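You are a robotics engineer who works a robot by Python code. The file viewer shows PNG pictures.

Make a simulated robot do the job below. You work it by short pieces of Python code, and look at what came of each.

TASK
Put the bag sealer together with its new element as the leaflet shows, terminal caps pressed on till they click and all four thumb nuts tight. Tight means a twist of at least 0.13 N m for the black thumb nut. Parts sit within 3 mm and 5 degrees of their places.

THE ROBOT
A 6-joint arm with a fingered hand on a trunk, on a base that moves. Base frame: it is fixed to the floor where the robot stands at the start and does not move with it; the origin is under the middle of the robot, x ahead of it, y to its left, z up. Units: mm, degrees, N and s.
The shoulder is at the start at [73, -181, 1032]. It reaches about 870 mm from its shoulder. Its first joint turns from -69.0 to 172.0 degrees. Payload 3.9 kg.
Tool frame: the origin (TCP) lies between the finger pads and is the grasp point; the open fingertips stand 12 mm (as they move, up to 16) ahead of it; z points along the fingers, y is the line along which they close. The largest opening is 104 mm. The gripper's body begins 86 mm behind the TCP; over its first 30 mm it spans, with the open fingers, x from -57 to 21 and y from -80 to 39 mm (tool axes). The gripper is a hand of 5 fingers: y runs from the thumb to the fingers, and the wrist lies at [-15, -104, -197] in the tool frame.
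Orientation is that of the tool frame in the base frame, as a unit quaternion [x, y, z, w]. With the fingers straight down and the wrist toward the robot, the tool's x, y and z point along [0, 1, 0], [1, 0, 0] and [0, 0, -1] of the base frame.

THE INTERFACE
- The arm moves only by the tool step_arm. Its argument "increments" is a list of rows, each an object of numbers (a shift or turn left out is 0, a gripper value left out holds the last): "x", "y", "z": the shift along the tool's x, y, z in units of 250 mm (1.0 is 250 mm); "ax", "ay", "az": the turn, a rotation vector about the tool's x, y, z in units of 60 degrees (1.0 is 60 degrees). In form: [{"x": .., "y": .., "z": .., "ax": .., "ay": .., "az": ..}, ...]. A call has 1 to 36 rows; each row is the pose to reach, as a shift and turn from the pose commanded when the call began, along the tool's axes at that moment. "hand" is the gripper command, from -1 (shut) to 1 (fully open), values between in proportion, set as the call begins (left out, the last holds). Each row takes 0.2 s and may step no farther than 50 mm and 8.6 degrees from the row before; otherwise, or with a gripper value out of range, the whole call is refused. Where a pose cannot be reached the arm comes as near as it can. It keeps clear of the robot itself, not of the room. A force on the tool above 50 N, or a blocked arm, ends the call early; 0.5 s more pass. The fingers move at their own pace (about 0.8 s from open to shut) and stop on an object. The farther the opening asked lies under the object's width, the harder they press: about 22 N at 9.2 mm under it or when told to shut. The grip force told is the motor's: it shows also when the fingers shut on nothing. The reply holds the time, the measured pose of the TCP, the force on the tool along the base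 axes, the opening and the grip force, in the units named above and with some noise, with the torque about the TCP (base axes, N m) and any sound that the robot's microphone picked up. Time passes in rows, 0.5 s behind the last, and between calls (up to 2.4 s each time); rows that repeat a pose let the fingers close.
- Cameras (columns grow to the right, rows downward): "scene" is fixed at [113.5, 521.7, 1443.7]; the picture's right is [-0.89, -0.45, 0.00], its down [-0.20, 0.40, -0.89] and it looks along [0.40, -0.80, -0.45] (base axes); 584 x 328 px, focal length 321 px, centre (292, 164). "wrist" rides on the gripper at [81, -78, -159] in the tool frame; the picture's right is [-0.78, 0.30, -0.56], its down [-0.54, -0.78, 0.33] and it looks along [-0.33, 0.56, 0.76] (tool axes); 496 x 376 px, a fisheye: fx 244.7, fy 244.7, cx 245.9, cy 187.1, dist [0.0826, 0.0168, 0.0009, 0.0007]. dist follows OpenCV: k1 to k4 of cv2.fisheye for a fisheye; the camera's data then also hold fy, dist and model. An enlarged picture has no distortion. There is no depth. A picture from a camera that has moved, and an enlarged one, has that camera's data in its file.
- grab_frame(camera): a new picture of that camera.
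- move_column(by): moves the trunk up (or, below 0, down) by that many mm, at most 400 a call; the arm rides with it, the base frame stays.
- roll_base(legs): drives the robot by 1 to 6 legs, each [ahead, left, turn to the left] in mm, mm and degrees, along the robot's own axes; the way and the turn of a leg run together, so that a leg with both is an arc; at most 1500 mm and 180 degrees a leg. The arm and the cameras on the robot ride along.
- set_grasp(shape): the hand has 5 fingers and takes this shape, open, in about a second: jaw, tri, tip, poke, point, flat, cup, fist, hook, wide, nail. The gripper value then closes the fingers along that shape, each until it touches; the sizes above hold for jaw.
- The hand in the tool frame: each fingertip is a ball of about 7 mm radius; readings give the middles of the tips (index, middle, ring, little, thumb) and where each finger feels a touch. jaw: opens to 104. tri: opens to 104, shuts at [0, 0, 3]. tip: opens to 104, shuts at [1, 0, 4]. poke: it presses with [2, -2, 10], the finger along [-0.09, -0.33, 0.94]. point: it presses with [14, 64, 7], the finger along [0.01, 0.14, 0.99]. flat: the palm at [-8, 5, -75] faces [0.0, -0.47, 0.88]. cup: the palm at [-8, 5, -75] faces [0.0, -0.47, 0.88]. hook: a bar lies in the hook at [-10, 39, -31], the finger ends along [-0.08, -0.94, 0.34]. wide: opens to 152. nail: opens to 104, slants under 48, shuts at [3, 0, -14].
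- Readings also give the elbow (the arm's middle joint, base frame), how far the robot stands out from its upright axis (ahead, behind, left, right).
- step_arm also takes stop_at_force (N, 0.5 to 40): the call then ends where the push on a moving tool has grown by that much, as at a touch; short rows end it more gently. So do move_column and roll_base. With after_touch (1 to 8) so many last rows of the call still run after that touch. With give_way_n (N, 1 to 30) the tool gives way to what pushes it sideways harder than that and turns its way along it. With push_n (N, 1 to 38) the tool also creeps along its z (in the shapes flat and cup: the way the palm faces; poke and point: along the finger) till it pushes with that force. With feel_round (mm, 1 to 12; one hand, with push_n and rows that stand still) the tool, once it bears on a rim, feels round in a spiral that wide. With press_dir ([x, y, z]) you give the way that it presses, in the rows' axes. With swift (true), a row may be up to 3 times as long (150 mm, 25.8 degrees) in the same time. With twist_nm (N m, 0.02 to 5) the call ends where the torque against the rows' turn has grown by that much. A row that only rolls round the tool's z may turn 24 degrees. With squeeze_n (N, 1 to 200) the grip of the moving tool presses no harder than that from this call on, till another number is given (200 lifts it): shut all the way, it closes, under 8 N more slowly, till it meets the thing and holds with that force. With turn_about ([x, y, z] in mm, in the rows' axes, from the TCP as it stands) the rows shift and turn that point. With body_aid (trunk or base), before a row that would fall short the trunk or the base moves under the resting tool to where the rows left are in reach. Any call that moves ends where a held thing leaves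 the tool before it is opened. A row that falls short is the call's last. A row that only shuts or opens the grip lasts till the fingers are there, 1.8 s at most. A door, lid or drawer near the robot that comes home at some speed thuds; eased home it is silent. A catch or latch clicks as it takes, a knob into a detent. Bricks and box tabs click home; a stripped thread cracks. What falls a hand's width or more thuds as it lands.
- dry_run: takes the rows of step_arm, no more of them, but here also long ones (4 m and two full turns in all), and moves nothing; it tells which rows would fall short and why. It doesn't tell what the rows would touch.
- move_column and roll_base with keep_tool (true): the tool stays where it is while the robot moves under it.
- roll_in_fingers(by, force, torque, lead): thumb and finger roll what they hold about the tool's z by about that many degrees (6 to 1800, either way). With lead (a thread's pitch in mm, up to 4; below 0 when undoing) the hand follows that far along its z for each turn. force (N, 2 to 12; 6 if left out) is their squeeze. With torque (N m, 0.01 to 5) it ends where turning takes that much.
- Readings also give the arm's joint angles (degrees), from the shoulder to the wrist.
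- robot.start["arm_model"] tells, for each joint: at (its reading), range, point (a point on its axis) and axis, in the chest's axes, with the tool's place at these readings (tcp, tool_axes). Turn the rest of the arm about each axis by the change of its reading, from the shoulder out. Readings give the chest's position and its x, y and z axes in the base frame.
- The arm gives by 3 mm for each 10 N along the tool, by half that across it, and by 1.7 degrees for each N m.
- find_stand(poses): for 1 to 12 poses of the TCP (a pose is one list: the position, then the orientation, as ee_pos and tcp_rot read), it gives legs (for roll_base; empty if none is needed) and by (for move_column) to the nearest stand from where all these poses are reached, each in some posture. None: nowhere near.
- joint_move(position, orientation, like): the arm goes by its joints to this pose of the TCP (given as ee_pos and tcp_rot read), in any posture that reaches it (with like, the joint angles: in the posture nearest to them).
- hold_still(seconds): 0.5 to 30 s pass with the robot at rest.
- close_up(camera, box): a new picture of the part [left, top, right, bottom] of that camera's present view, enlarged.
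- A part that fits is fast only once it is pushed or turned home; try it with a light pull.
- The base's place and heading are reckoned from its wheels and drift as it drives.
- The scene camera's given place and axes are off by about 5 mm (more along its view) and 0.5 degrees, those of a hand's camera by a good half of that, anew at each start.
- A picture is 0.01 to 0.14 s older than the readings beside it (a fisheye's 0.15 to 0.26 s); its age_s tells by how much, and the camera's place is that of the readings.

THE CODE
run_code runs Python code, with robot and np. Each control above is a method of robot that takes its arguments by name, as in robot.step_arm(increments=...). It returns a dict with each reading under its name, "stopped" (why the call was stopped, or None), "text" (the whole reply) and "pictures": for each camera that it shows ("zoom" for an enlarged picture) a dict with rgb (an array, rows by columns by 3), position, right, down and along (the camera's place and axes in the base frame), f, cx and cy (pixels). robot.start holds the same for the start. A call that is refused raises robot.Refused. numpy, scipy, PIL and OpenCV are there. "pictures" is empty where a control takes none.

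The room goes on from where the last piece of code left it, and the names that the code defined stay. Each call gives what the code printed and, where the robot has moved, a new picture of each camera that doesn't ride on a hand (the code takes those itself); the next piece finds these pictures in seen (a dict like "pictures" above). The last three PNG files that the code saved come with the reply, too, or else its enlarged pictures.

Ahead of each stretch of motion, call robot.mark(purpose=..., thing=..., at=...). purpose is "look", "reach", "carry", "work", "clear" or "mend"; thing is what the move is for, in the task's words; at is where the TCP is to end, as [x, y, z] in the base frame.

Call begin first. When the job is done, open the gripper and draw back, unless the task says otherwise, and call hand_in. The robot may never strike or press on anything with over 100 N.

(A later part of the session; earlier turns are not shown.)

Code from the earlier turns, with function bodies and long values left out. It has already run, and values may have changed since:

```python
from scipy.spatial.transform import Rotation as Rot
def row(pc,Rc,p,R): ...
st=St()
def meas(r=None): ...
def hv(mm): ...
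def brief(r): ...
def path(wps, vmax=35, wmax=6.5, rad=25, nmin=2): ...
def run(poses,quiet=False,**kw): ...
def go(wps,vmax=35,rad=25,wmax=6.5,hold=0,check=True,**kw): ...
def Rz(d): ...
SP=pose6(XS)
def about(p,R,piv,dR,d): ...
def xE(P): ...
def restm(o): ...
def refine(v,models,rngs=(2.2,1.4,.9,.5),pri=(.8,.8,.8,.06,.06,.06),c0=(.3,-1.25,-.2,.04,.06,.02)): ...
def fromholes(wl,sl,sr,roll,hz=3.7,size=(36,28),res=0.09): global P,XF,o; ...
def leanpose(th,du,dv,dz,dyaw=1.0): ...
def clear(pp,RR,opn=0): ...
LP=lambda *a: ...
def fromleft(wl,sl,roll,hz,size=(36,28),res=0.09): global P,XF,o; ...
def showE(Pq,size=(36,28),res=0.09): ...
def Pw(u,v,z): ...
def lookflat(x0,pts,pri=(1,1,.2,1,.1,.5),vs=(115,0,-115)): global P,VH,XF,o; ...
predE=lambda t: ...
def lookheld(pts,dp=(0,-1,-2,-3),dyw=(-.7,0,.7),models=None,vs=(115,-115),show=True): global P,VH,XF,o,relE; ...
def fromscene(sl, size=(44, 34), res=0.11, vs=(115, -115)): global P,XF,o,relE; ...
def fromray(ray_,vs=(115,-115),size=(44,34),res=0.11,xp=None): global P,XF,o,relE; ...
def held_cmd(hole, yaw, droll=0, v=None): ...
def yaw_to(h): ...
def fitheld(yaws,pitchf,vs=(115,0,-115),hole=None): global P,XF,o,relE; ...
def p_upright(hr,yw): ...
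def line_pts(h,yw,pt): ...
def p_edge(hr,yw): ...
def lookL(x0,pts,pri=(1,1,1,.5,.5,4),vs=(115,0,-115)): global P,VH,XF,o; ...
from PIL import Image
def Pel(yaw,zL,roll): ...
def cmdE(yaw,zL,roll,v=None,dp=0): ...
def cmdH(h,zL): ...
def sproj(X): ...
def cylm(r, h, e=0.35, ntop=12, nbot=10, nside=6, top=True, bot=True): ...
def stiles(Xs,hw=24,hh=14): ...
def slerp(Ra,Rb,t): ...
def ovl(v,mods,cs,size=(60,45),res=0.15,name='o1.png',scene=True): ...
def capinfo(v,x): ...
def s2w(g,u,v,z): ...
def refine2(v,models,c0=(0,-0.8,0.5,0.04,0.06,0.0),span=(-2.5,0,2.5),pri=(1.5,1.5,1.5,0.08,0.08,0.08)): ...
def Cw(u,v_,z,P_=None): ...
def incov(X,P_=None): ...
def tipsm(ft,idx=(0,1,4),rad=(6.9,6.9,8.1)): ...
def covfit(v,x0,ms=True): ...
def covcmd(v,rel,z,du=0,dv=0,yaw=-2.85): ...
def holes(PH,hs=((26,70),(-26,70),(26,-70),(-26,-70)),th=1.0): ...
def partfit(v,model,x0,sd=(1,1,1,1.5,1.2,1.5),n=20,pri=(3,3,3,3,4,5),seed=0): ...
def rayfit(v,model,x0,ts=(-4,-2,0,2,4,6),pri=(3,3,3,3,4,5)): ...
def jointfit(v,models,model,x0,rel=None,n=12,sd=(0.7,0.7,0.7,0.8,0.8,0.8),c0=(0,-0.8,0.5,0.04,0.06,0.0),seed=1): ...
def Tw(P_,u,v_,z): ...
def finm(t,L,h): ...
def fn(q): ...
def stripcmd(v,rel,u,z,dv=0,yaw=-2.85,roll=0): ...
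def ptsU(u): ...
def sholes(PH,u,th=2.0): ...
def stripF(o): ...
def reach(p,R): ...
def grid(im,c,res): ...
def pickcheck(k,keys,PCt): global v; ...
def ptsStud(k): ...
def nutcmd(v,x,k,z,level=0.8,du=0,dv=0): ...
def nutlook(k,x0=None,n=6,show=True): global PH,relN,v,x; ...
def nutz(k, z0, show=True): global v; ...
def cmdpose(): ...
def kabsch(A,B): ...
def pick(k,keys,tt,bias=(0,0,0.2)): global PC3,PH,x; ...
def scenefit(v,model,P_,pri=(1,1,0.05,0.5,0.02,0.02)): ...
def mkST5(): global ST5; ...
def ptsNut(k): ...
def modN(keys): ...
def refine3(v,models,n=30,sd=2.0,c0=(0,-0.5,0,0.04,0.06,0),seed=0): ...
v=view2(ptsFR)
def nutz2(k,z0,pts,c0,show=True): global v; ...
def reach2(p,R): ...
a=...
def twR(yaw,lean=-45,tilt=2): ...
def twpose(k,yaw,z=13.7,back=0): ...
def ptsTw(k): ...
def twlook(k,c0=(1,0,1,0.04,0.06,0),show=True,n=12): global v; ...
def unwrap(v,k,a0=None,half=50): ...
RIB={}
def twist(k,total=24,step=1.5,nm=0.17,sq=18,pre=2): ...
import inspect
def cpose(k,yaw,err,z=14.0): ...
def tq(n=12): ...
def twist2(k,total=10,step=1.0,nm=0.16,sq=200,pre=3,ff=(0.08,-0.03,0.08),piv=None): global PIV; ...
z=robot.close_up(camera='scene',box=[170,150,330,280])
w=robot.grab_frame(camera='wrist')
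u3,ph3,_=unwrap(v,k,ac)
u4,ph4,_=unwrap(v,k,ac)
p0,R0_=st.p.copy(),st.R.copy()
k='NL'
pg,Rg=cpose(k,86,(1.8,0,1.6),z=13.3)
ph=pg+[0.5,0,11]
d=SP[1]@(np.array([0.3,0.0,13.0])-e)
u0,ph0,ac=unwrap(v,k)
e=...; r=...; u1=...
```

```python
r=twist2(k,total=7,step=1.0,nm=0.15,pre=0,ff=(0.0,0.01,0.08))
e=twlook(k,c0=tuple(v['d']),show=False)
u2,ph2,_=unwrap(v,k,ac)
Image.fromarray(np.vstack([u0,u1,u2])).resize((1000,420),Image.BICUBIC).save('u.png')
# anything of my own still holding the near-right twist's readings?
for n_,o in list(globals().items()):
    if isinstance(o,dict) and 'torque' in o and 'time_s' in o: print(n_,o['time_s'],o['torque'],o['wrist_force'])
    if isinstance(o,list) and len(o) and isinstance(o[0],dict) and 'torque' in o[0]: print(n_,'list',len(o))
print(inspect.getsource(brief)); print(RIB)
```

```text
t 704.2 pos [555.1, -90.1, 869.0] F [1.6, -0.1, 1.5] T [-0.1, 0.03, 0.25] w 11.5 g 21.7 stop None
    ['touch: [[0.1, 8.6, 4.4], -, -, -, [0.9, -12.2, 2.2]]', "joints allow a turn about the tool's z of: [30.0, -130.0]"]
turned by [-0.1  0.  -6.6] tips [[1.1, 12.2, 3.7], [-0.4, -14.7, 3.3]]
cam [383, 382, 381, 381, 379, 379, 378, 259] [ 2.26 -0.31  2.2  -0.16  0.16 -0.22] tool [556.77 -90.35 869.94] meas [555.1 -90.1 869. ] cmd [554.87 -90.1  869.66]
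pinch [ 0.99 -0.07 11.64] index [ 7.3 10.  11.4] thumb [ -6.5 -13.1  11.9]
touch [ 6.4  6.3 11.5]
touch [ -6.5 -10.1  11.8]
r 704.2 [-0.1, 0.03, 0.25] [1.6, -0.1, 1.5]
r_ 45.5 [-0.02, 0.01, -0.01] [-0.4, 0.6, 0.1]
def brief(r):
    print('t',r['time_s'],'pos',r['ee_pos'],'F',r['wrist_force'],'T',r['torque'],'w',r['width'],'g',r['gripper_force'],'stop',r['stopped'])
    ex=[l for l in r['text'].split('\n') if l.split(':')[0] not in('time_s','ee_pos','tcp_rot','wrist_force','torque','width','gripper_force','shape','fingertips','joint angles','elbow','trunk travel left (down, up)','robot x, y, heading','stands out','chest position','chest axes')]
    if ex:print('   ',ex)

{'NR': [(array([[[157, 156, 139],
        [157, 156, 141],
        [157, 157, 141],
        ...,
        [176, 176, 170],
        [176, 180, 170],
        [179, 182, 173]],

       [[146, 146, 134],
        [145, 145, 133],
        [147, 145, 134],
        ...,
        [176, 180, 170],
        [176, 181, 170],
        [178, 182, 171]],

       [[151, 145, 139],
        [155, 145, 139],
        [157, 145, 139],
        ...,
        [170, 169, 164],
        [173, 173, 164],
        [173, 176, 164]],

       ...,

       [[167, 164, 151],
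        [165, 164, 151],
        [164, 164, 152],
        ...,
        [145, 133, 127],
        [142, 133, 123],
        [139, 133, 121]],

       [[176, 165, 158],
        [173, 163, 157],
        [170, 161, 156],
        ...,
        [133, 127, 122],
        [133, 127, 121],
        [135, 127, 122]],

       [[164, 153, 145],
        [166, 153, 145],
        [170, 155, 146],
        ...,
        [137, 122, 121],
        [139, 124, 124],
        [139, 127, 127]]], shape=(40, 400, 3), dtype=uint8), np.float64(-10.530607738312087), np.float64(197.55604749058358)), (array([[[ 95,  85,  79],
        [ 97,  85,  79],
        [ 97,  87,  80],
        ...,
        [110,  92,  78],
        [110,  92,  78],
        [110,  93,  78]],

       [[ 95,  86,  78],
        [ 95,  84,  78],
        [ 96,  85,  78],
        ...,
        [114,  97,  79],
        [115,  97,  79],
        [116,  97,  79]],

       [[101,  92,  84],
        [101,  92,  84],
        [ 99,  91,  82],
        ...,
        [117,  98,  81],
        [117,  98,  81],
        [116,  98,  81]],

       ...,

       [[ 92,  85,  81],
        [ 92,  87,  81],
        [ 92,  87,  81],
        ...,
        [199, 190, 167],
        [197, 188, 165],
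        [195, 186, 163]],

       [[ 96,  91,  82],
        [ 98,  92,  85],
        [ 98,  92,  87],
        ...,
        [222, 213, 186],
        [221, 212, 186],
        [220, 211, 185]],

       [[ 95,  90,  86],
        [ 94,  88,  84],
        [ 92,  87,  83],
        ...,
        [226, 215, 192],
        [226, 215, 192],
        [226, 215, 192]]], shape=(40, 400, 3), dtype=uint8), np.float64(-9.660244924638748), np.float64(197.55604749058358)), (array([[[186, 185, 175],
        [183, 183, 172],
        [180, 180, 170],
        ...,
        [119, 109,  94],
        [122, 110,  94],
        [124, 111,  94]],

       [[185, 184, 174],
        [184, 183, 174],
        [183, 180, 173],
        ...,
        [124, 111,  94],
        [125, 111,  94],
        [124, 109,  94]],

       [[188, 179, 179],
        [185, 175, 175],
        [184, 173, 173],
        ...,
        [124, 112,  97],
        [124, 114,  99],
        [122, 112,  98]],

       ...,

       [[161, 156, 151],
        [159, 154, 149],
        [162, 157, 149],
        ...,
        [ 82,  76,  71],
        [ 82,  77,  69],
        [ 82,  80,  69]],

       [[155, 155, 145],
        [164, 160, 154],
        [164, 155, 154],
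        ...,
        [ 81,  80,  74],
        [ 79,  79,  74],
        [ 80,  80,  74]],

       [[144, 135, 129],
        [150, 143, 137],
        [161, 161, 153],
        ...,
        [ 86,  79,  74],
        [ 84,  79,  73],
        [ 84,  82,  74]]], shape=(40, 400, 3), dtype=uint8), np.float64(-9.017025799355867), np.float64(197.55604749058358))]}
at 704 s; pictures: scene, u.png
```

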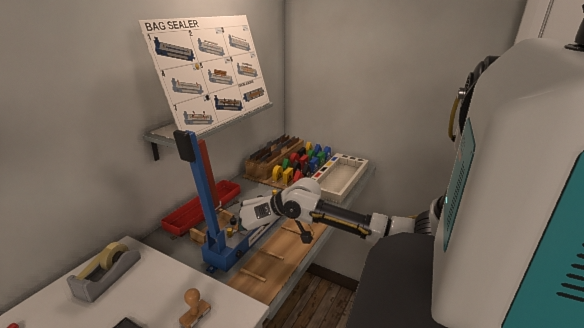

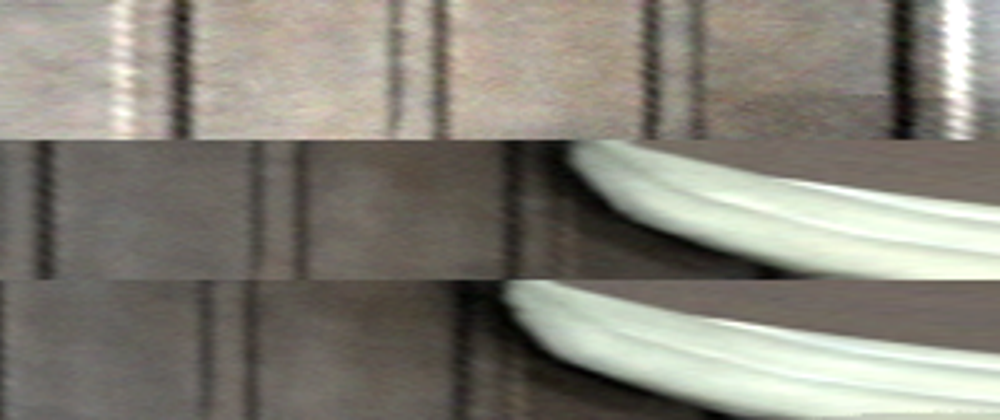

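```python
robot.mark(purpose='clear',thing='thumb nut (near left)',at=(st.p+[0,0,12]).tolist())
p0,R0_=st.p.copy(),st.R.copy()
r=run([(p0,R0_),(p0,R0_),(p0+[0,0,4],R0_),(p0+[0,0,12],R0_)],hand=hv(21),squeeze_n=8)
k='NR'
pg,Rg=cpose(k,80,(2.2,-0.3,1.2),z=13.3)
ph=pg+[0.5,0,11]
robot.mark(purpose='reach',thing='thumb nut (near right)',at=ph.tolist())
r=go([(st.p+[0,-8,12],slerp(st.R,Rg,0.15)),(ph+[0,14,12],Rg),(ph,Rg)],vmax=25,rad=12,hold=5,hand=hv(27))
e=twlook(k,c0=(2,0,1.5,-0.3,0.1,-0.1))
```

```text
t 706.1 pos [552.7, -89.7, 881.0] F [-1.1, -0.5, 0.2] T [0.01, 0.02, -0.01] w 21.1 g 0.1 stop None
    ["joints allow a turn about the tool's z of: [30.0, -130.0]"]
t 709.0 pos [547.9, -234.0, 879.4] F [-0.4, 0.1, -1.0] T [0.0, -0.01, 0.0] w 26.3 g 0.1 stop None
    ['mean force: [-0.06, -0.07, -0.04]', "joints allow a turn about the tool's z of: [60.0, -90.0]"]
cam [527, 526, 526, 526, 525, 525, 523, 523] [ 2.22 -0.22  0.91 -0.32 -0.01 -0.07] tool [ 549.85 -233.53  880.51] meas [ 547.9 -234.   879.4] cmd [ 546.97 -230.61  881.44]
pinch [ 1.37 -2.57 22.17] index [ 5.7 16.9 22.9] thumb [ -1.4 -24.8  21.3]
at 709 s; pictures: scene, o1.png
```

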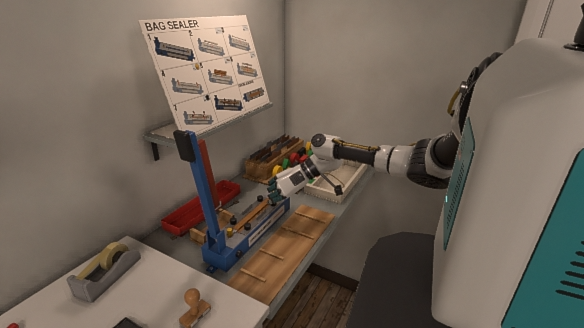

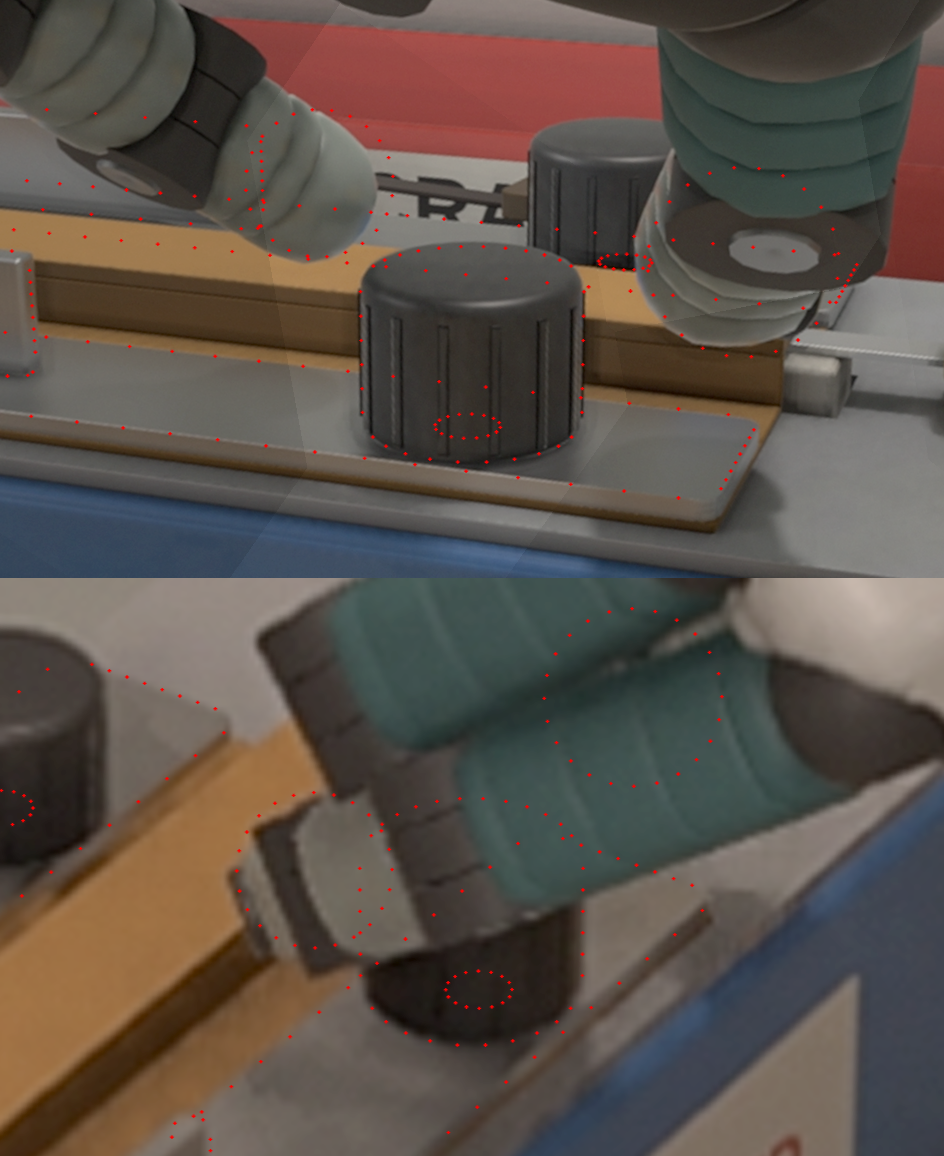

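```python
d=SP[1]@(np.array([0.9,-0.6,13.3])-e)
robot.mark(purpose='reach',thing='thumb nut (near right)',at=(st.p+d).tolist())
r=go([(st.p+np.r_[d[:2],-3],st.R),(st.p+d,st.R)],vmax=5,rad=2,hold=4,stop_at_force=3)
e=twlook(k,c0=tuple(v['d']),show=False)
u0,ph0,ac=unwrap(v,k)
if np.hypot(e[0]-0.9,e[1]+0.2)<1.2 and not r['stopped']:
    robot.mark(purpose='work',thing='thumb nut (near right): twist tight',at=st.p.tolist())
    r=run([(st.p,st.R)]*3,hand=-1,squeeze_n=8)
    r=twist2(k,total=27,step=1.5,nm=0.2,pre=2,ff=(0.04,0.01,-0.01))
    e=twlook(k,c0=(2,0,2,-0.2,0,-0.2))
    u1,ph1,_=unwrap(v,k,ac)
    Image.fromarray(np.vstack([u0,u1])).resize((1000,300),Image.BICUBIC).save('u.png')
```

```text
t 710.8 pos [546.6, -229.6, 870.7] F [0.1, 0.2, 0.6] T [0.0, 0.01, 0.02] w 26.3 g 0.0 stop None
    ['mean force: [0.07, 0.14, -0.05]', "joints allow a turn about the tool's z of: [60.0, -80.0]"]
cam [502, 501, 500, 500, 492, 490, 489, 418] [ 2.71  0.18  2.39 -0.37 -0.15 -0.05] tool [ 548.27 -230.19  872.24] meas [ 546.6 -229.6  870.7] cmd [ 546.64 -228.62  872.57]
pinch [-0.42  0.68 13.9 ] index [ 4.  20.2 14.6] thumb [ -3.2 -21.5  13.1]
at 711 s; pictures: scene, 3659_zoom.png, 3660_zoom.png, 3661_zoom.png
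```

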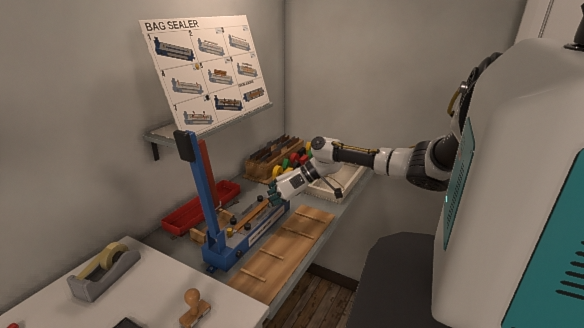

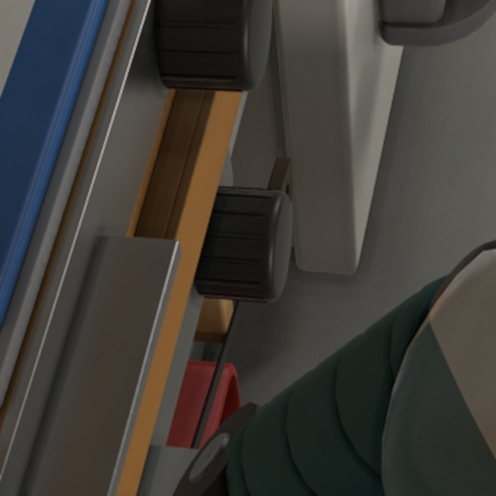

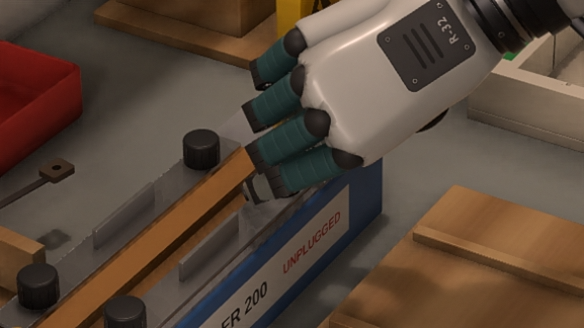

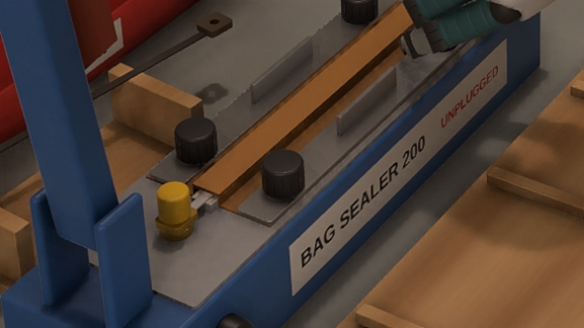

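```python
d=SP[1]@np.array([1.0,-0.6,-0.4])
robot.mark(purpose='work',thing='thumb nut (near right): twist tight',at=(st.p+d).tolist())
r=run([(st.p+d,st.R)]*5,hand=-1,squeeze_n=6)
e=twlook(k,c0=tuple(v['d']),show=False)
if np.hypot(e[0]-0.8,e[1]+0.3)<1.3:
    r=twist2(k,total=27,step=1.5,nm=0.2,pre=3,ff=(0.04,0.01,-0.02))
    e=twlook(k,c0=(2,0,2,-0.2,0,-0.2))
    u1,ph1,_=unwrap(v,k,ac)
    Image.fromarray(np.vstack([u0,u1])).resize((1000,300),Image.BICUBIC).save('u.png')
```

```text
t 713.1 pos [547.9, -231.3, 869.8] F [0.1, 1.7, -0.8] T [0.0, 0.01, -0.02] w 13.9 g 6.3 stop None
    ['mean force: [0.51, 0.5, 0.09]', 'touch: [[0.0, 10.2, 4.4], -, -, -, [0.5, -9.8, 2.1]]', "joints allow a turn about the tool's z of: [60.0, -80.0]"]
cam [507, 506, 504, 501, 501, 490, 360, 359] [ 1.29  0.26  1.41 -0.37 -0.02 -0.09] tool [ 549.03 -231.39  871.59] meas [ 547.9 -231.3  869.8] cmd [ 547.61 -229.27  872.17]
pinch [ 0.39 -0.48 13.24] index [ 3.6 13.3 12.3] thumb [ -1.3 -15.9  11.9]
touch [ 2.9  9.2 13.2]
touch [ -1.7 -10.4  13.8]
t 720.3 pos [548.9, -229.1, 871.0] F [0.2, -0.9, -0.8] T [-0.02, 0.0, 0.12] w 10.7 g 21.7 stop None
    ['touch: [[0.0, 8.3, 2.8], -, -, -, [0.1, -11.0, 2.7]]', "joints allow a turn about the tool's z of: [20.0, -120.0]"]
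turned by [  0.    0.4 -27.2] tips [[-0.1, 11.0, 3.4], [0.6, -17.1, 2.7]]
cam [476, 475, 475, 475, 474, 474, 474, 330] [ 3.3   0.09  0.89 -0.34 -0.07 -0.04] tool [ 550.19 -229.7   871.54] meas [ 548.9 -229.1  871. ] cmd [ 548.62 -228.23  871.63]
pinch [ 1.29  0.37 13.18] index [ 7.8  8.8 13.9] thumb [ -8.9 -13.7  13.2]
touch [ 5.9  6.9 14.2]
touch [-5.2 -8.9 13.7]
at 720 s; pictures: scene, o1.png, u.png
```

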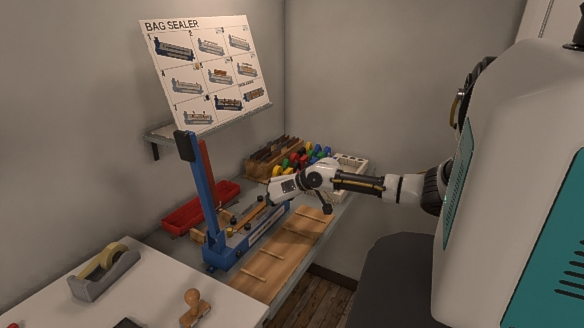

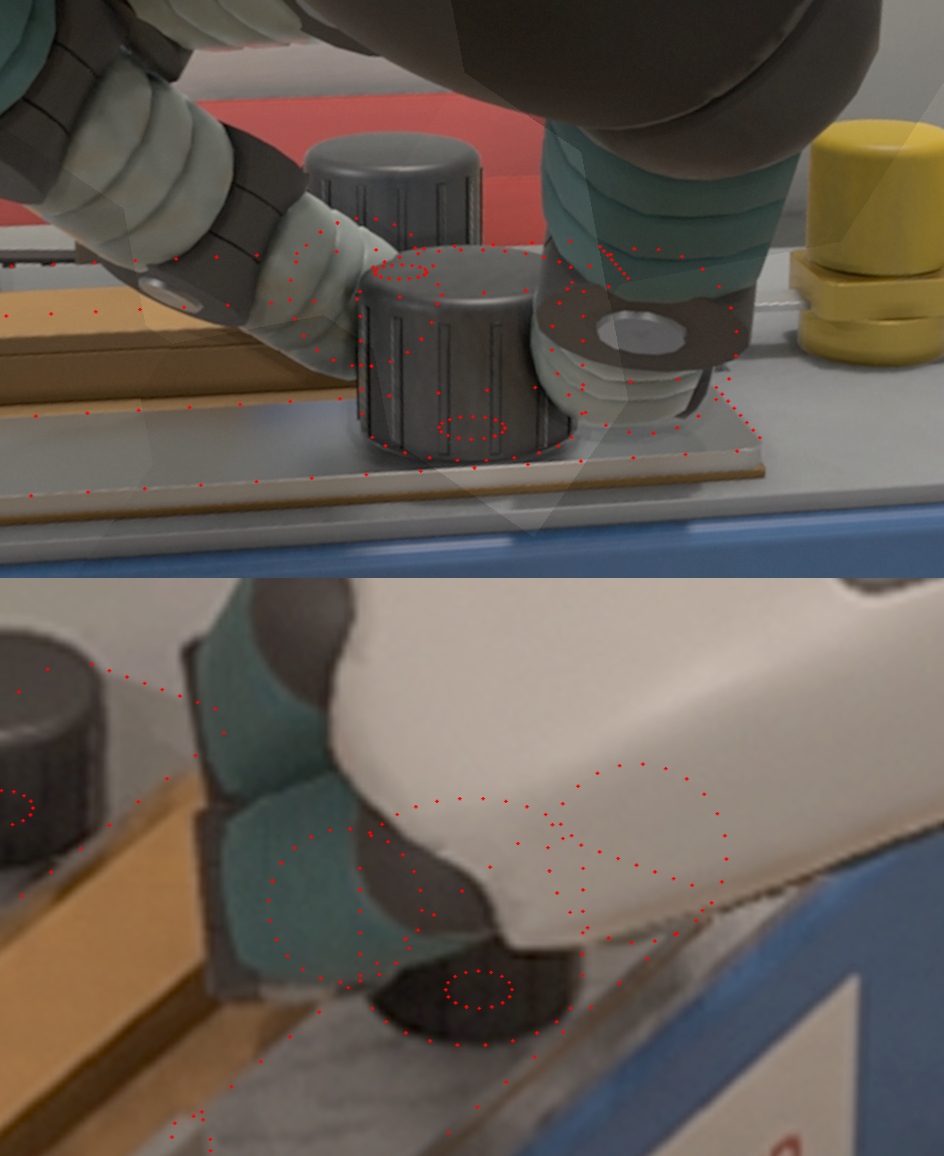

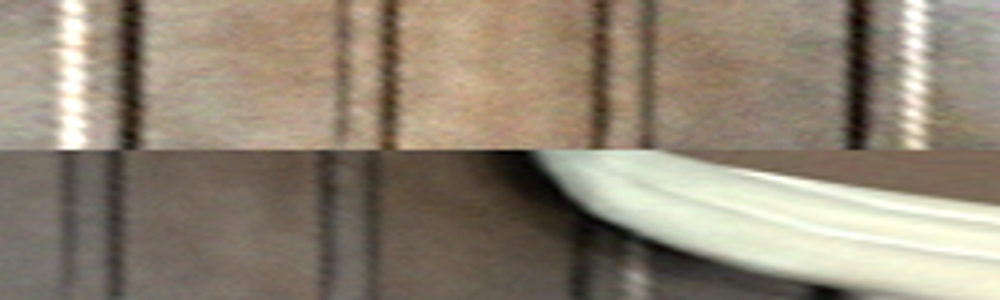

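```python
r=twist2(k,total=11,step=1.1,nm=0.15,pre=0,ff=(0.02,0.0,0.0))
e=twlook(k,c0=tuple(v['d']),show=False)
u2,ph2,_=unwrap(v,k,ac)
Image.fromarray(np.vstack([u0,u1,u2])).resize((1000,420),Image.BICUBIC).save('u.png')
```

```text
t 723.0 pos [549.5, -229.5, 871.2] F [1.7, -3.6, 0.0] T [-0.02, -0.03, 0.17] w 11.3 g 21.5 stop None
    ['touch: [[2.6, 7.3, 2.6], -, -, -, [1.1, -11.8, 2.6]]', "joints allow a turn about the tool's z of: [10.0, -140.0]"]
turned by [  0.1  -0.2 -10.8] tips [[1.2, 10.8, 4.0], [1.4, -15.8, 2.8]]
cam [433, 432, 432, 429, 322, 303, 291, 280] [ 1.42  0.6   2.15  0.41  0.13 -0.3 ] tool [ 550.9  -229.34  871.44] meas [ 549.5 -229.5  871.2] cmd [ 549.07 -228.16  871.63]
pinch [ 1.86  0.46 13.1 ] index [ 9.3  7.9 12.5] thumb [-10.1 -10.4  12.4]
touch [ 5.4  6.8 12.4]
touch [-7.2 -7.6 12.8]
at 723 s; pictures: scene, u.png
```

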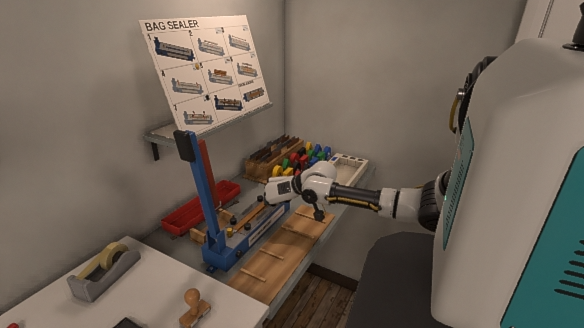

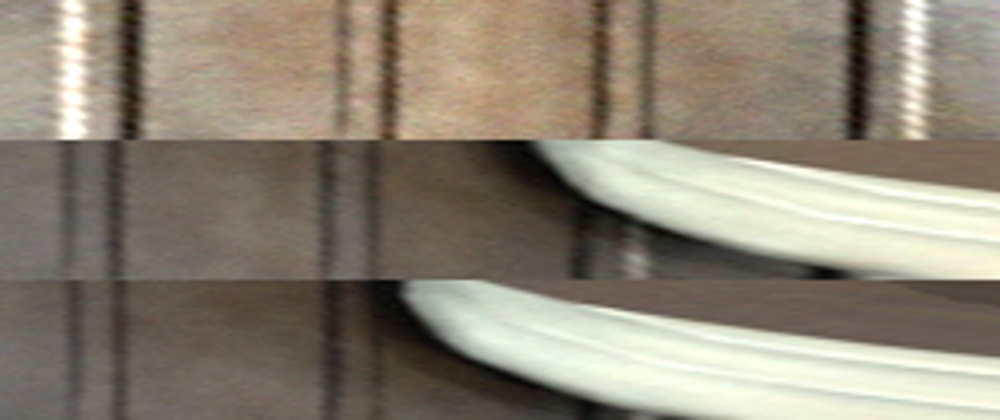

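```python
for i in range(2):
    r=robot.hold_still(seconds=0.5); print(r['time_s'],r['torque'],r['wrist_force'],r.get('touch'))
print(r['text'])
```

```text
723.5 [0.05, -0.03, 0.13] [2.5, -3.2, -0.1] [[1.8, 5.7, 2.7], None, None, None, [1.5, -11.5, 1.2]]
724.0 [0.0, -0.01, 0.15] [2.1, -3.3, -0.7] [[1.7, 8.4, 3.3], None, None, None, [0.7, -10.7, 3.6]]
time_s: 724.0
ee_pos: [549.3, -229.5, 871.3]
tcp_rot: [0.381, 0.841, -0.139, 0.357]
wrist_force: [2.1, -3.3, -0.7]
mean force: [1.71, -3.61, -0.04]
torque: [0.0, -0.01, 0.15]
width: 11.0
gripper_force: 21.9
shape: tip
fingertips: [[1.2, 10.8, 4.0], [-7.6, -3.1, -58.6], [-25.3, -3.8, -65.3], [-37.5, -5.9, -70.4], [1.4, -15.8, 3.5]]
touch: [[1.7, 8.4, 3.3], -, -, -, [0.7, -10.7, 3.6]]
joint angles: [-1.4, 31.3, 0.0, 88.7, 26.3, -30.2, -51.6]
elbow: [75.0, -136.4, 1058.9]
trunk travel left (down, up): [-439.0, 18.0]
robot x, y, heading: [19.5, 208.6, 3.4]
stands out: [524.0, 297.0, 284.0, 493.0]
chest position: [-7.3, 203.4, 1335.1]
chest axes: [[0.9982, 0.06, -0.0021], [-0.06, 0.9982, 0.0042], [0.0023, -0.0041, 1.0]]
at 724 s; pictures: scene
```

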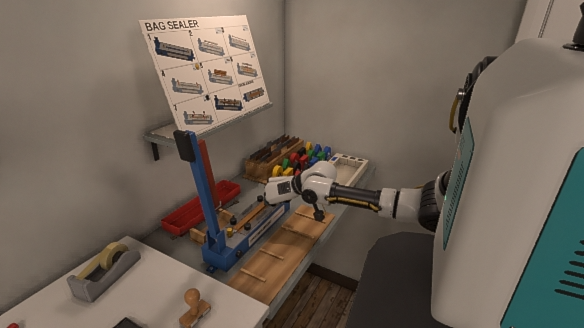

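```python
pS=np.array([547.61,-229.27,872.17])+SP[1]@np.array([0.6,0.3,-0.8]); RS=twR(80)
robot.mark(purpose='reach',thing='thumb nut (near right): new grip for a second stroke',at=pS.tolist())
p0,R0_=st.p.copy(),st.R.copy()
ps=[(p0+[0,0,0.5],R0_)]+[(p0+(pS-p0)*t+np.array([0,0,1.5*np.sin(np.pi*t)]),slerp(R0_,RS,t)) for t in (0.1,0.27,0.47,0.67,0.87,1.0)]
ps+=[ps[-1]]*4
r=run(ps,hand=hv(21.5),squeeze_n=8)
e=twlook(k,c0=(2,0,2,-0.4,0,-0.1))
u3,ph3,_=unwrap(v,k,ac)
Image.fromarray(np.vstack([u0,u1,u2,u3])).resize((1000,480),Image.BICUBIC).save('u.png')
```

```text
t 726.8 pos [547.6, -229.7, 871.9] F [-0.2, -0.1, -1.3] T [0.0, 0.0, 0.03] w 21.6 g 0.0 stop None
    ['mean force: [-0.22, -0.04, -0.26]', "joints allow a turn about the tool's z of: [60.0, -80.0]"]
cam [505, 505, 503, 497, 496, 495, 488, 403] [ 1.77 -0.48  1.62 -0.34 -0.02 -0.07] tool [ 549.   -229.58  871.9 ] meas [ 547.6 -229.7  871.9] cmd [ 548.23 -229.    871.37]
pinch [ 0.27  1.33 13.56] index [ 3.5 19.2 14.2] thumb [ -2.1 -17.   13. ]
at 727 s; pictures: scene, o1.png, u.png
```

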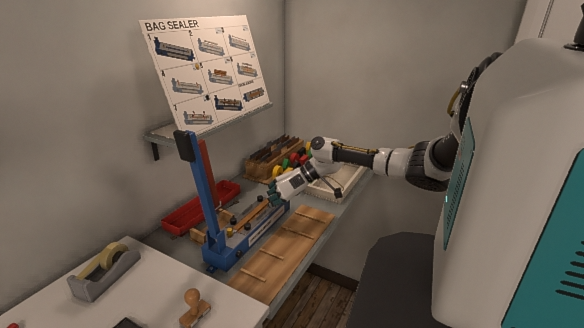

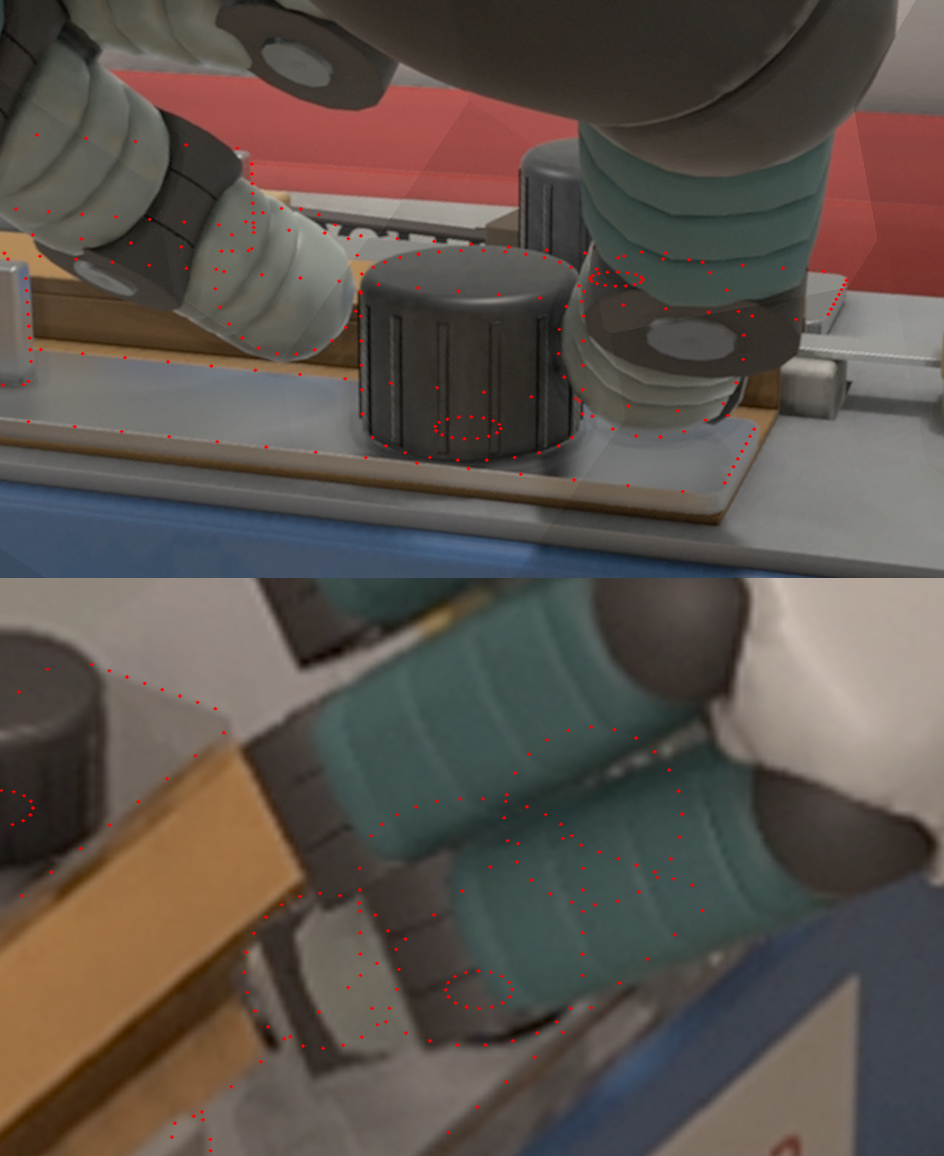

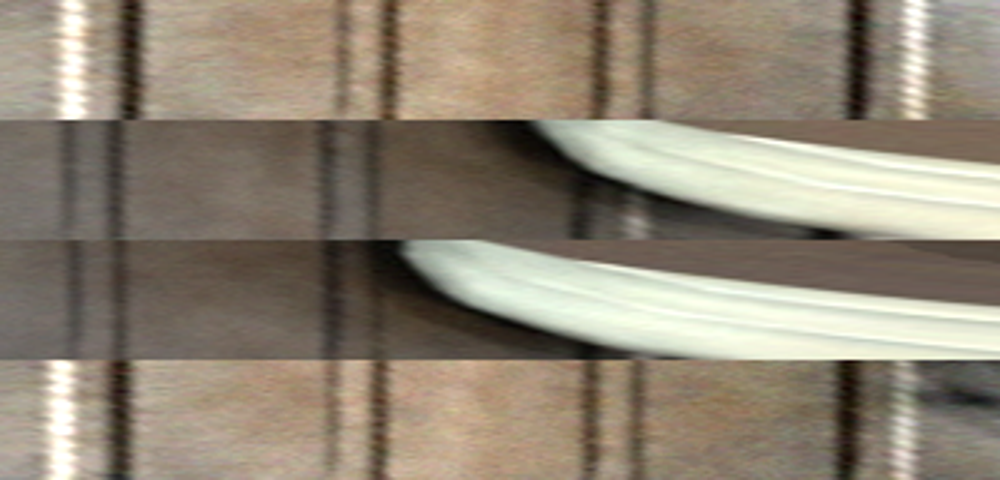

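```python
d=SP[1]@np.array([0.5,-1.1,-0.9])
robot.mark(purpose='work',thing='thumb nut (near right): twist tight',at=(st.p+d).tolist())
r=run([(st.p+d,st.R)]*3)
r=run([(st.p,st.R)]*3,hand=-1,squeeze_n=8)
e=twlook(k,c0=tuple(v['d']),show=False)
if np.hypot(e[0]-0.8,e[1]+0.3)<1.3:
    r=twist2(k,total=20,step=1.25,nm=0.22,pre=2,ff=(0.03,-0.01,-0.03))
    e=twlook(k,c0=(2,0,2,-0.2,0,-0.2))
    u4,ph4,_=unwrap(v,k,ac)
    Image.fromarray(np.vstack([u3,u4])).resize((1000,300),Image.BICUBIC).save('u.png')
```

```text
t 727.5 pos [547.3, -230.2, 870.3] F [-0.1, 0.3, -0.9] T [0.0, -0.04, -0.05] w 21.6 g 0.1 stop None
    ['mean force: [-0.06, 0.18, -0.23]', "joints allow a turn about the tool's z of: [60.0, -80.0]"]
t 728.8 pos [548.4, -230.7, 869.7] F [-0.7, -1.8, 0.2] T [0.01, -0.04, 0.0] w 16.3 g 3.6 stop None
    ['mean force: [-0.28, -0.56, 0.12]', 'touch: [[-0.5, 8.2, 3.7], -, -, -, [-1.2, -10.3, 1.9]]', "joints allow a turn about the tool's z of: [60.0, -80.0]"]
cam [494, 493, 492, 491, 490, 465, 451, 426] [ 2.65  0.12  1.12 -0.29 -0.1  -0.08] tool [ 549.76 -231.44  870.57] meas [ 548.4 -230.7  869.7] cmd [ 548.68 -230.12  870.48]
pinch [ 1.11 -0.49 12.22] index [ 3.8 14.4 12.6] thumb [ -1.6 -15.5  12.1]
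touch [ 3.2  7.2 13. ]
touch [  0.  -11.1  14.1]
t 734.0 pos [550.0, -232.3, 870.4] F [4.7, -3.6, 1.0] T [0.01, -0.03, 0.11] w 12.0 g 21.9 stop None
    ['touch: [[0.8, 8.3, 2.8], -, -, -, [0.8, -10.1, 1.0]]', "joints allow a turn about the tool's z of: [30.0, -110.0]"]
turned by [  0.3   0.1 -20. ] tips [[1.3, 13.5, 3.2], [0.3, -14.8, 3.3]]
cam [491, 491, 490, 474, 473, 473, 457, 428] [ 3.19 -0.58  0.84 -0.16 -0.2  -0.51] tool [ 551.73 -232.57  870.39] meas [ 550.  -232.3  870.4] cmd [ 549.13 -230.    869.88]
pinch [ 3.06 -2.19 12.03] index [ 8.6  9.8 12. ] thumb [ -3.7 -15.7  11.8]
touch [ 6.3  5.1 12.5]
touch [ -3.3 -10.7  13.2]
at 734 s; pictures: scene, o1.png, u.png
```

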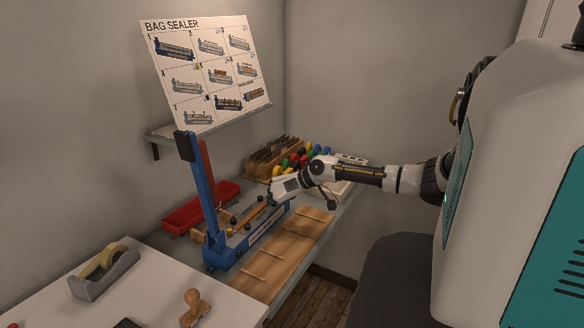

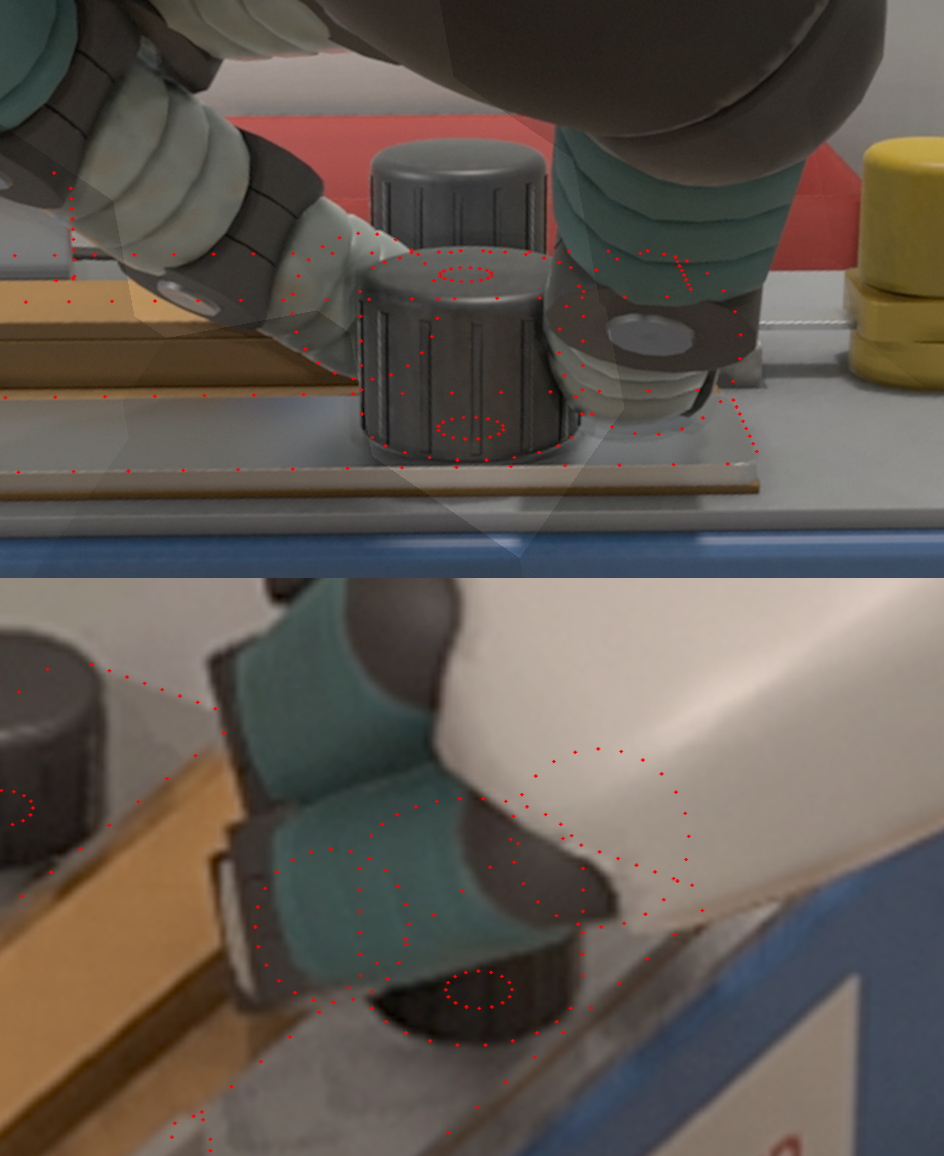

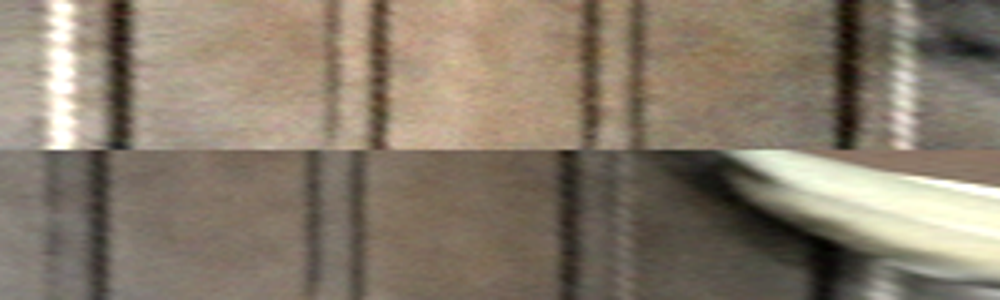

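```python
p0,R0_=st.p.copy(),st.R.copy()
sh=SP[1]@np.array([-1.5,1.3,0.0])
ps=[about(p0,R0_,PIV+np.array([0.6,-0.2,0]),Rz(-t),sh*min(1,t/5.0)) for t in np.arange(0.8,9.7,0.8)]
r=run(ps,twist_nm=0.14)
print(np.degrees(Rot.from_matrix(meas(r)[1]@R0_.T).as_rotvec()).round(1),np.array(r['fingertips'])[[0,4]].tolist())
e=twlook(k,c0=(2,0,2,-0.2,0,-0.2))
u5,ph5,_=unwrap(v,k,ac)
Image.fromarray(np.vstack([u3,u4,u5])).resize((1000,420),Image.BICUBIC).save('u.png')
```

```text
t 737.7 pos [550.6, -231.9, 868.8] F [7.3, -7.5, -0.3] T [-0.02, 0.02, 0.21] w 12.2 g 22.1 stop None
    ['touch: [[1.6, 7.4, 2.2], -, -, -, [0.0, -11.2, 0.4]]', "joints allow a turn about the tool's z of: [20.0, -120.0]"]
[-0.2 -0.1 -9.1] [[1.0, 10.6, 2.6], [-1.2, -14.2, 2.7]]
cam [473, 472, 472, 472, 470, 466, 425, 383] [ 2.37 -0.78  1.68 -0.21 -0.03  0.05] tool [ 552.65 -232.17  870.01] meas [ 550.6 -231.9  868.8] cmd [ 547.66 -228.45  869.87]
pinch [ 3.87 -2.04 11.66] index [ 9.4  6.7 12.2] thumb [ -4.1 -14.3  12.9]
touch [ 6.9  4.6 12. ]
touch [ -4.3 -10.4  13.8]
at 738 s; pictures: scene, o1.png, u.png
```

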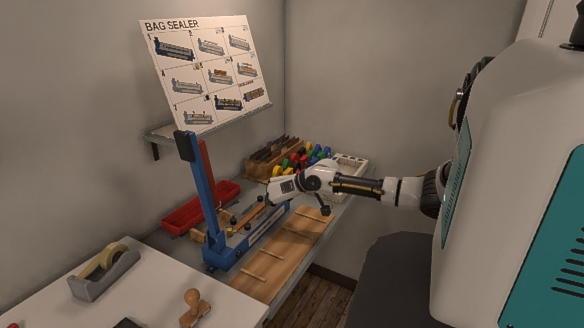

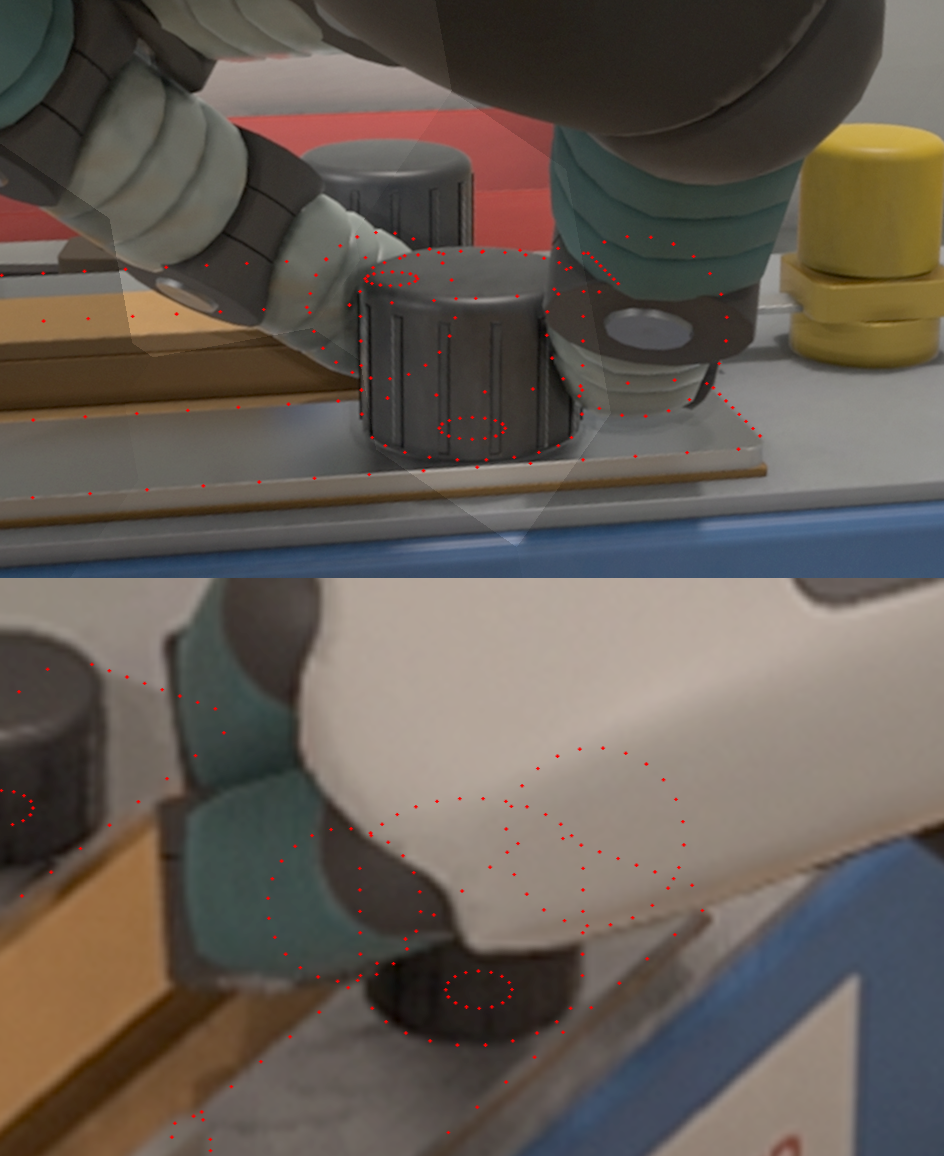

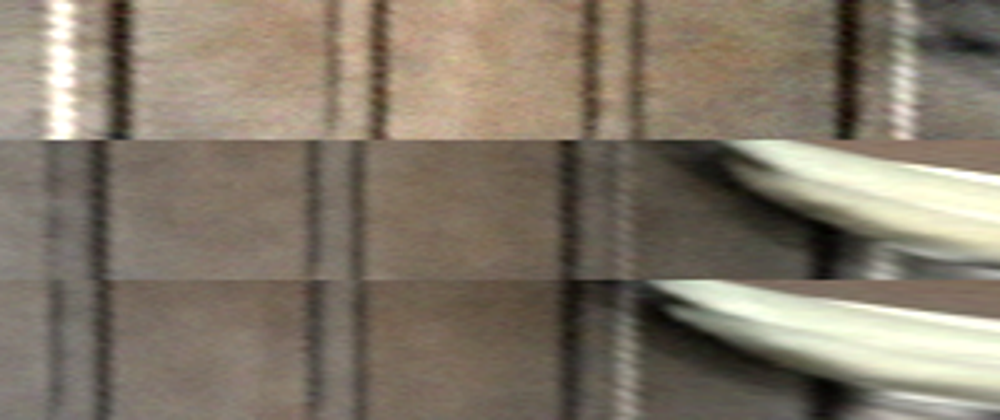

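```python
p0,R0_=st.p.copy(),st.R.copy()
pe=np.array([450.,-195.,975.]); Re=twR(62)
robot.mark(purpose='clear',thing='bag sealer',at=pe.tolist())
r=run([(p0,R0_),(p0+[0,0,1],R0_),(p0+[0,0,6],R0_),(p0+[-1,0,16],R0_),(p0+[-4,1,28],R0_)],hand=hv(22),squeeze_n=200)
r=go([(st.p+[-14,4,30],slerp(st.R,Re,0.3)),(pe,Re)],vmax=30,rad=20,hold=2,hand=1)
w=robot.grab_frame(camera='wrist'); Image.fromarray(w['pictures']['wrist']['rgb']).resize((992,752),Image.BICUBIC).save('w.png')
z=robot.close_up(camera='scene',box=[195,185,305,260]); a=z['pictures']['zoom']['rgb']; Image.fromarray(a).resize((1100,int(1100*a.shape[0]/a.shape[1])),Image.BICUBIC).save('s.png')
z=robot.close_up(camera='scene',box=[135,10,280,140]); a=z['pictures']['zoom']['rgb']; Image.fromarray(a).resize((1100,int(1100*a.shape[0]/a.shape[1])),Image.BICUBIC).save('l.png')
```

```text
t 741.2 pos [542.1, -227.8, 896.5] F [0.5, -0.6, 0.1] T [-0.01, -0.04, -0.01] w 24.5 g 0.1 stop None
    ["joints allow a turn about the tool's z of: [20.0, -120.0]"]
Traceback (most recent call last):
  File "code250", line 5, in <module>
    r=go([(st.p+[-14,4,30],slerp(st.R,Re,0.3)),(pe,Re)],vmax=30,rad=20,hold=2,hand=1)
  File "code18", line 40, in go
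    if 'would fall short' in d['text']: raise Exception(d['text'])
                                        ^^^^^^^^^^^^^^^^^^^^^^^^^^
Exception: would fall short: row 5, 6, 7, 8, 9 (row 5: the arm can't take that pose from this posture; short by 5.0 mm and 0.0 degrees; no clear posture reaches the last pose from here; it does with the base -71.0 mm ahead and 71.0 to the left; it does with the tool turned by [-9.0, 5.0, -11.0] degrees about the base axes; with body_aid the robot looks for a place from which the rows are in reach)
fingertips at the last pose, as now bent (base frame): [[460.0, -180.0, 973.0], [424.0, -187.0, 1014.0], [427.0, -193.0, 1032.0], [429.0, -196.0, 1044.0], [443.0, -213.0, 972.0]]
at 741 s; pictures: scene
```

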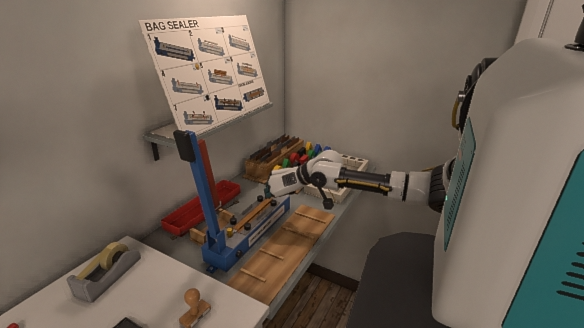

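```python
ok=None
for pe,yaw,lean in [((450,-210,975),70,-45),((450,-210,975),65,-58),((450,-230,975),75,-50),((460,-230,965),70,-55),((470,-230,960),80,-45)]:
    pe=np.array(pe,float); Re=twR(yaw,lean)
    wp=[(st.p+[-14,2,30],slerp(st.R,Re,0.3)),(pe,Re)]
    ps=path(wp,30,6.5,20)
    d=robot.dry_run(increments=[row(st.p,st.R,p,R) for p,R in ps])
    print(pe,yaw,lean,d['text'][:120])
    if 'would fall short' not in d['text']: ok=wp; break
if ok:
    robot.mark(purpose='clear',thing='bag sealer',at=pe.tolist())
    r=go(ok,vmax=30,rad=20,hold=2,hand=1)
    w=robot.grab_frame(camera='wrist'); Image.fromarray(w['pictures']['wrist']['rgb']).resize((992,752),Image.BICUBIC).save('w.png')
    z=robot.close_up(camera='scene',box=[195,185,305,260]); a=z['pictures']['zoom']['rgb']; Image.fromarray(a).resize((1100,int(1100*a.shape[0]/a.shape[1])),Image.BICUBIC).save('s.png')
    z=robot.close_up(camera='scene',box=[135,10,280,140]); a=z['pictures']['zoom']['rgb']; Image.fromarray(a).resize((1100,int(1100*a.shape[0]/a.shape[1])),Image.BICUBIC).save('l.png')
```

```text
[ 450. -210.  975.] 70 -45 would fall short: row 5, 6, 7 (row 5: the arm can't take that pose from this posture; short by 8.0 mm and 1.0 degrees; n
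[ 450. -210.  975.] 65 -58 would fall short: row 5, 6, 7 (row 5: the arm can't take that pose from this posture; short by 13.0 mm and 2.0 degrees; 
[ 450. -230.  975.] 75 -50 would fall short: row 5, 6, 7 (row 5: the arm can't take that pose from this posture; short by 9.0 mm and 2.0 degrees; n
[ 460. -230.  965.] 70 -55 would fall short: row 5, 6 (row 5: the arm can't take that pose from this posture; short by 9.0 mm and 2.0 degrees; no c
[ 470. -230.  960.] 80 -45 every row is in reach
fingertips at the last pose, as now bent (base frame): [[474.0, -212.0, 958.0], [443.0, -231.0, 99
t 743.3 pos [471.9, -228.3, 960.8] F [-0.3, 0.4, -0.1] T [0.03, 0.02, 0.03] w 95.3 g 0.1 stop None
    ['mean force: [0.08, -0.1, 0.34]', "joints allow a turn about the tool's z of: [0.0, -100.0]"]
at 745 s; pictures: scene, w.png, s.png, l.png
```

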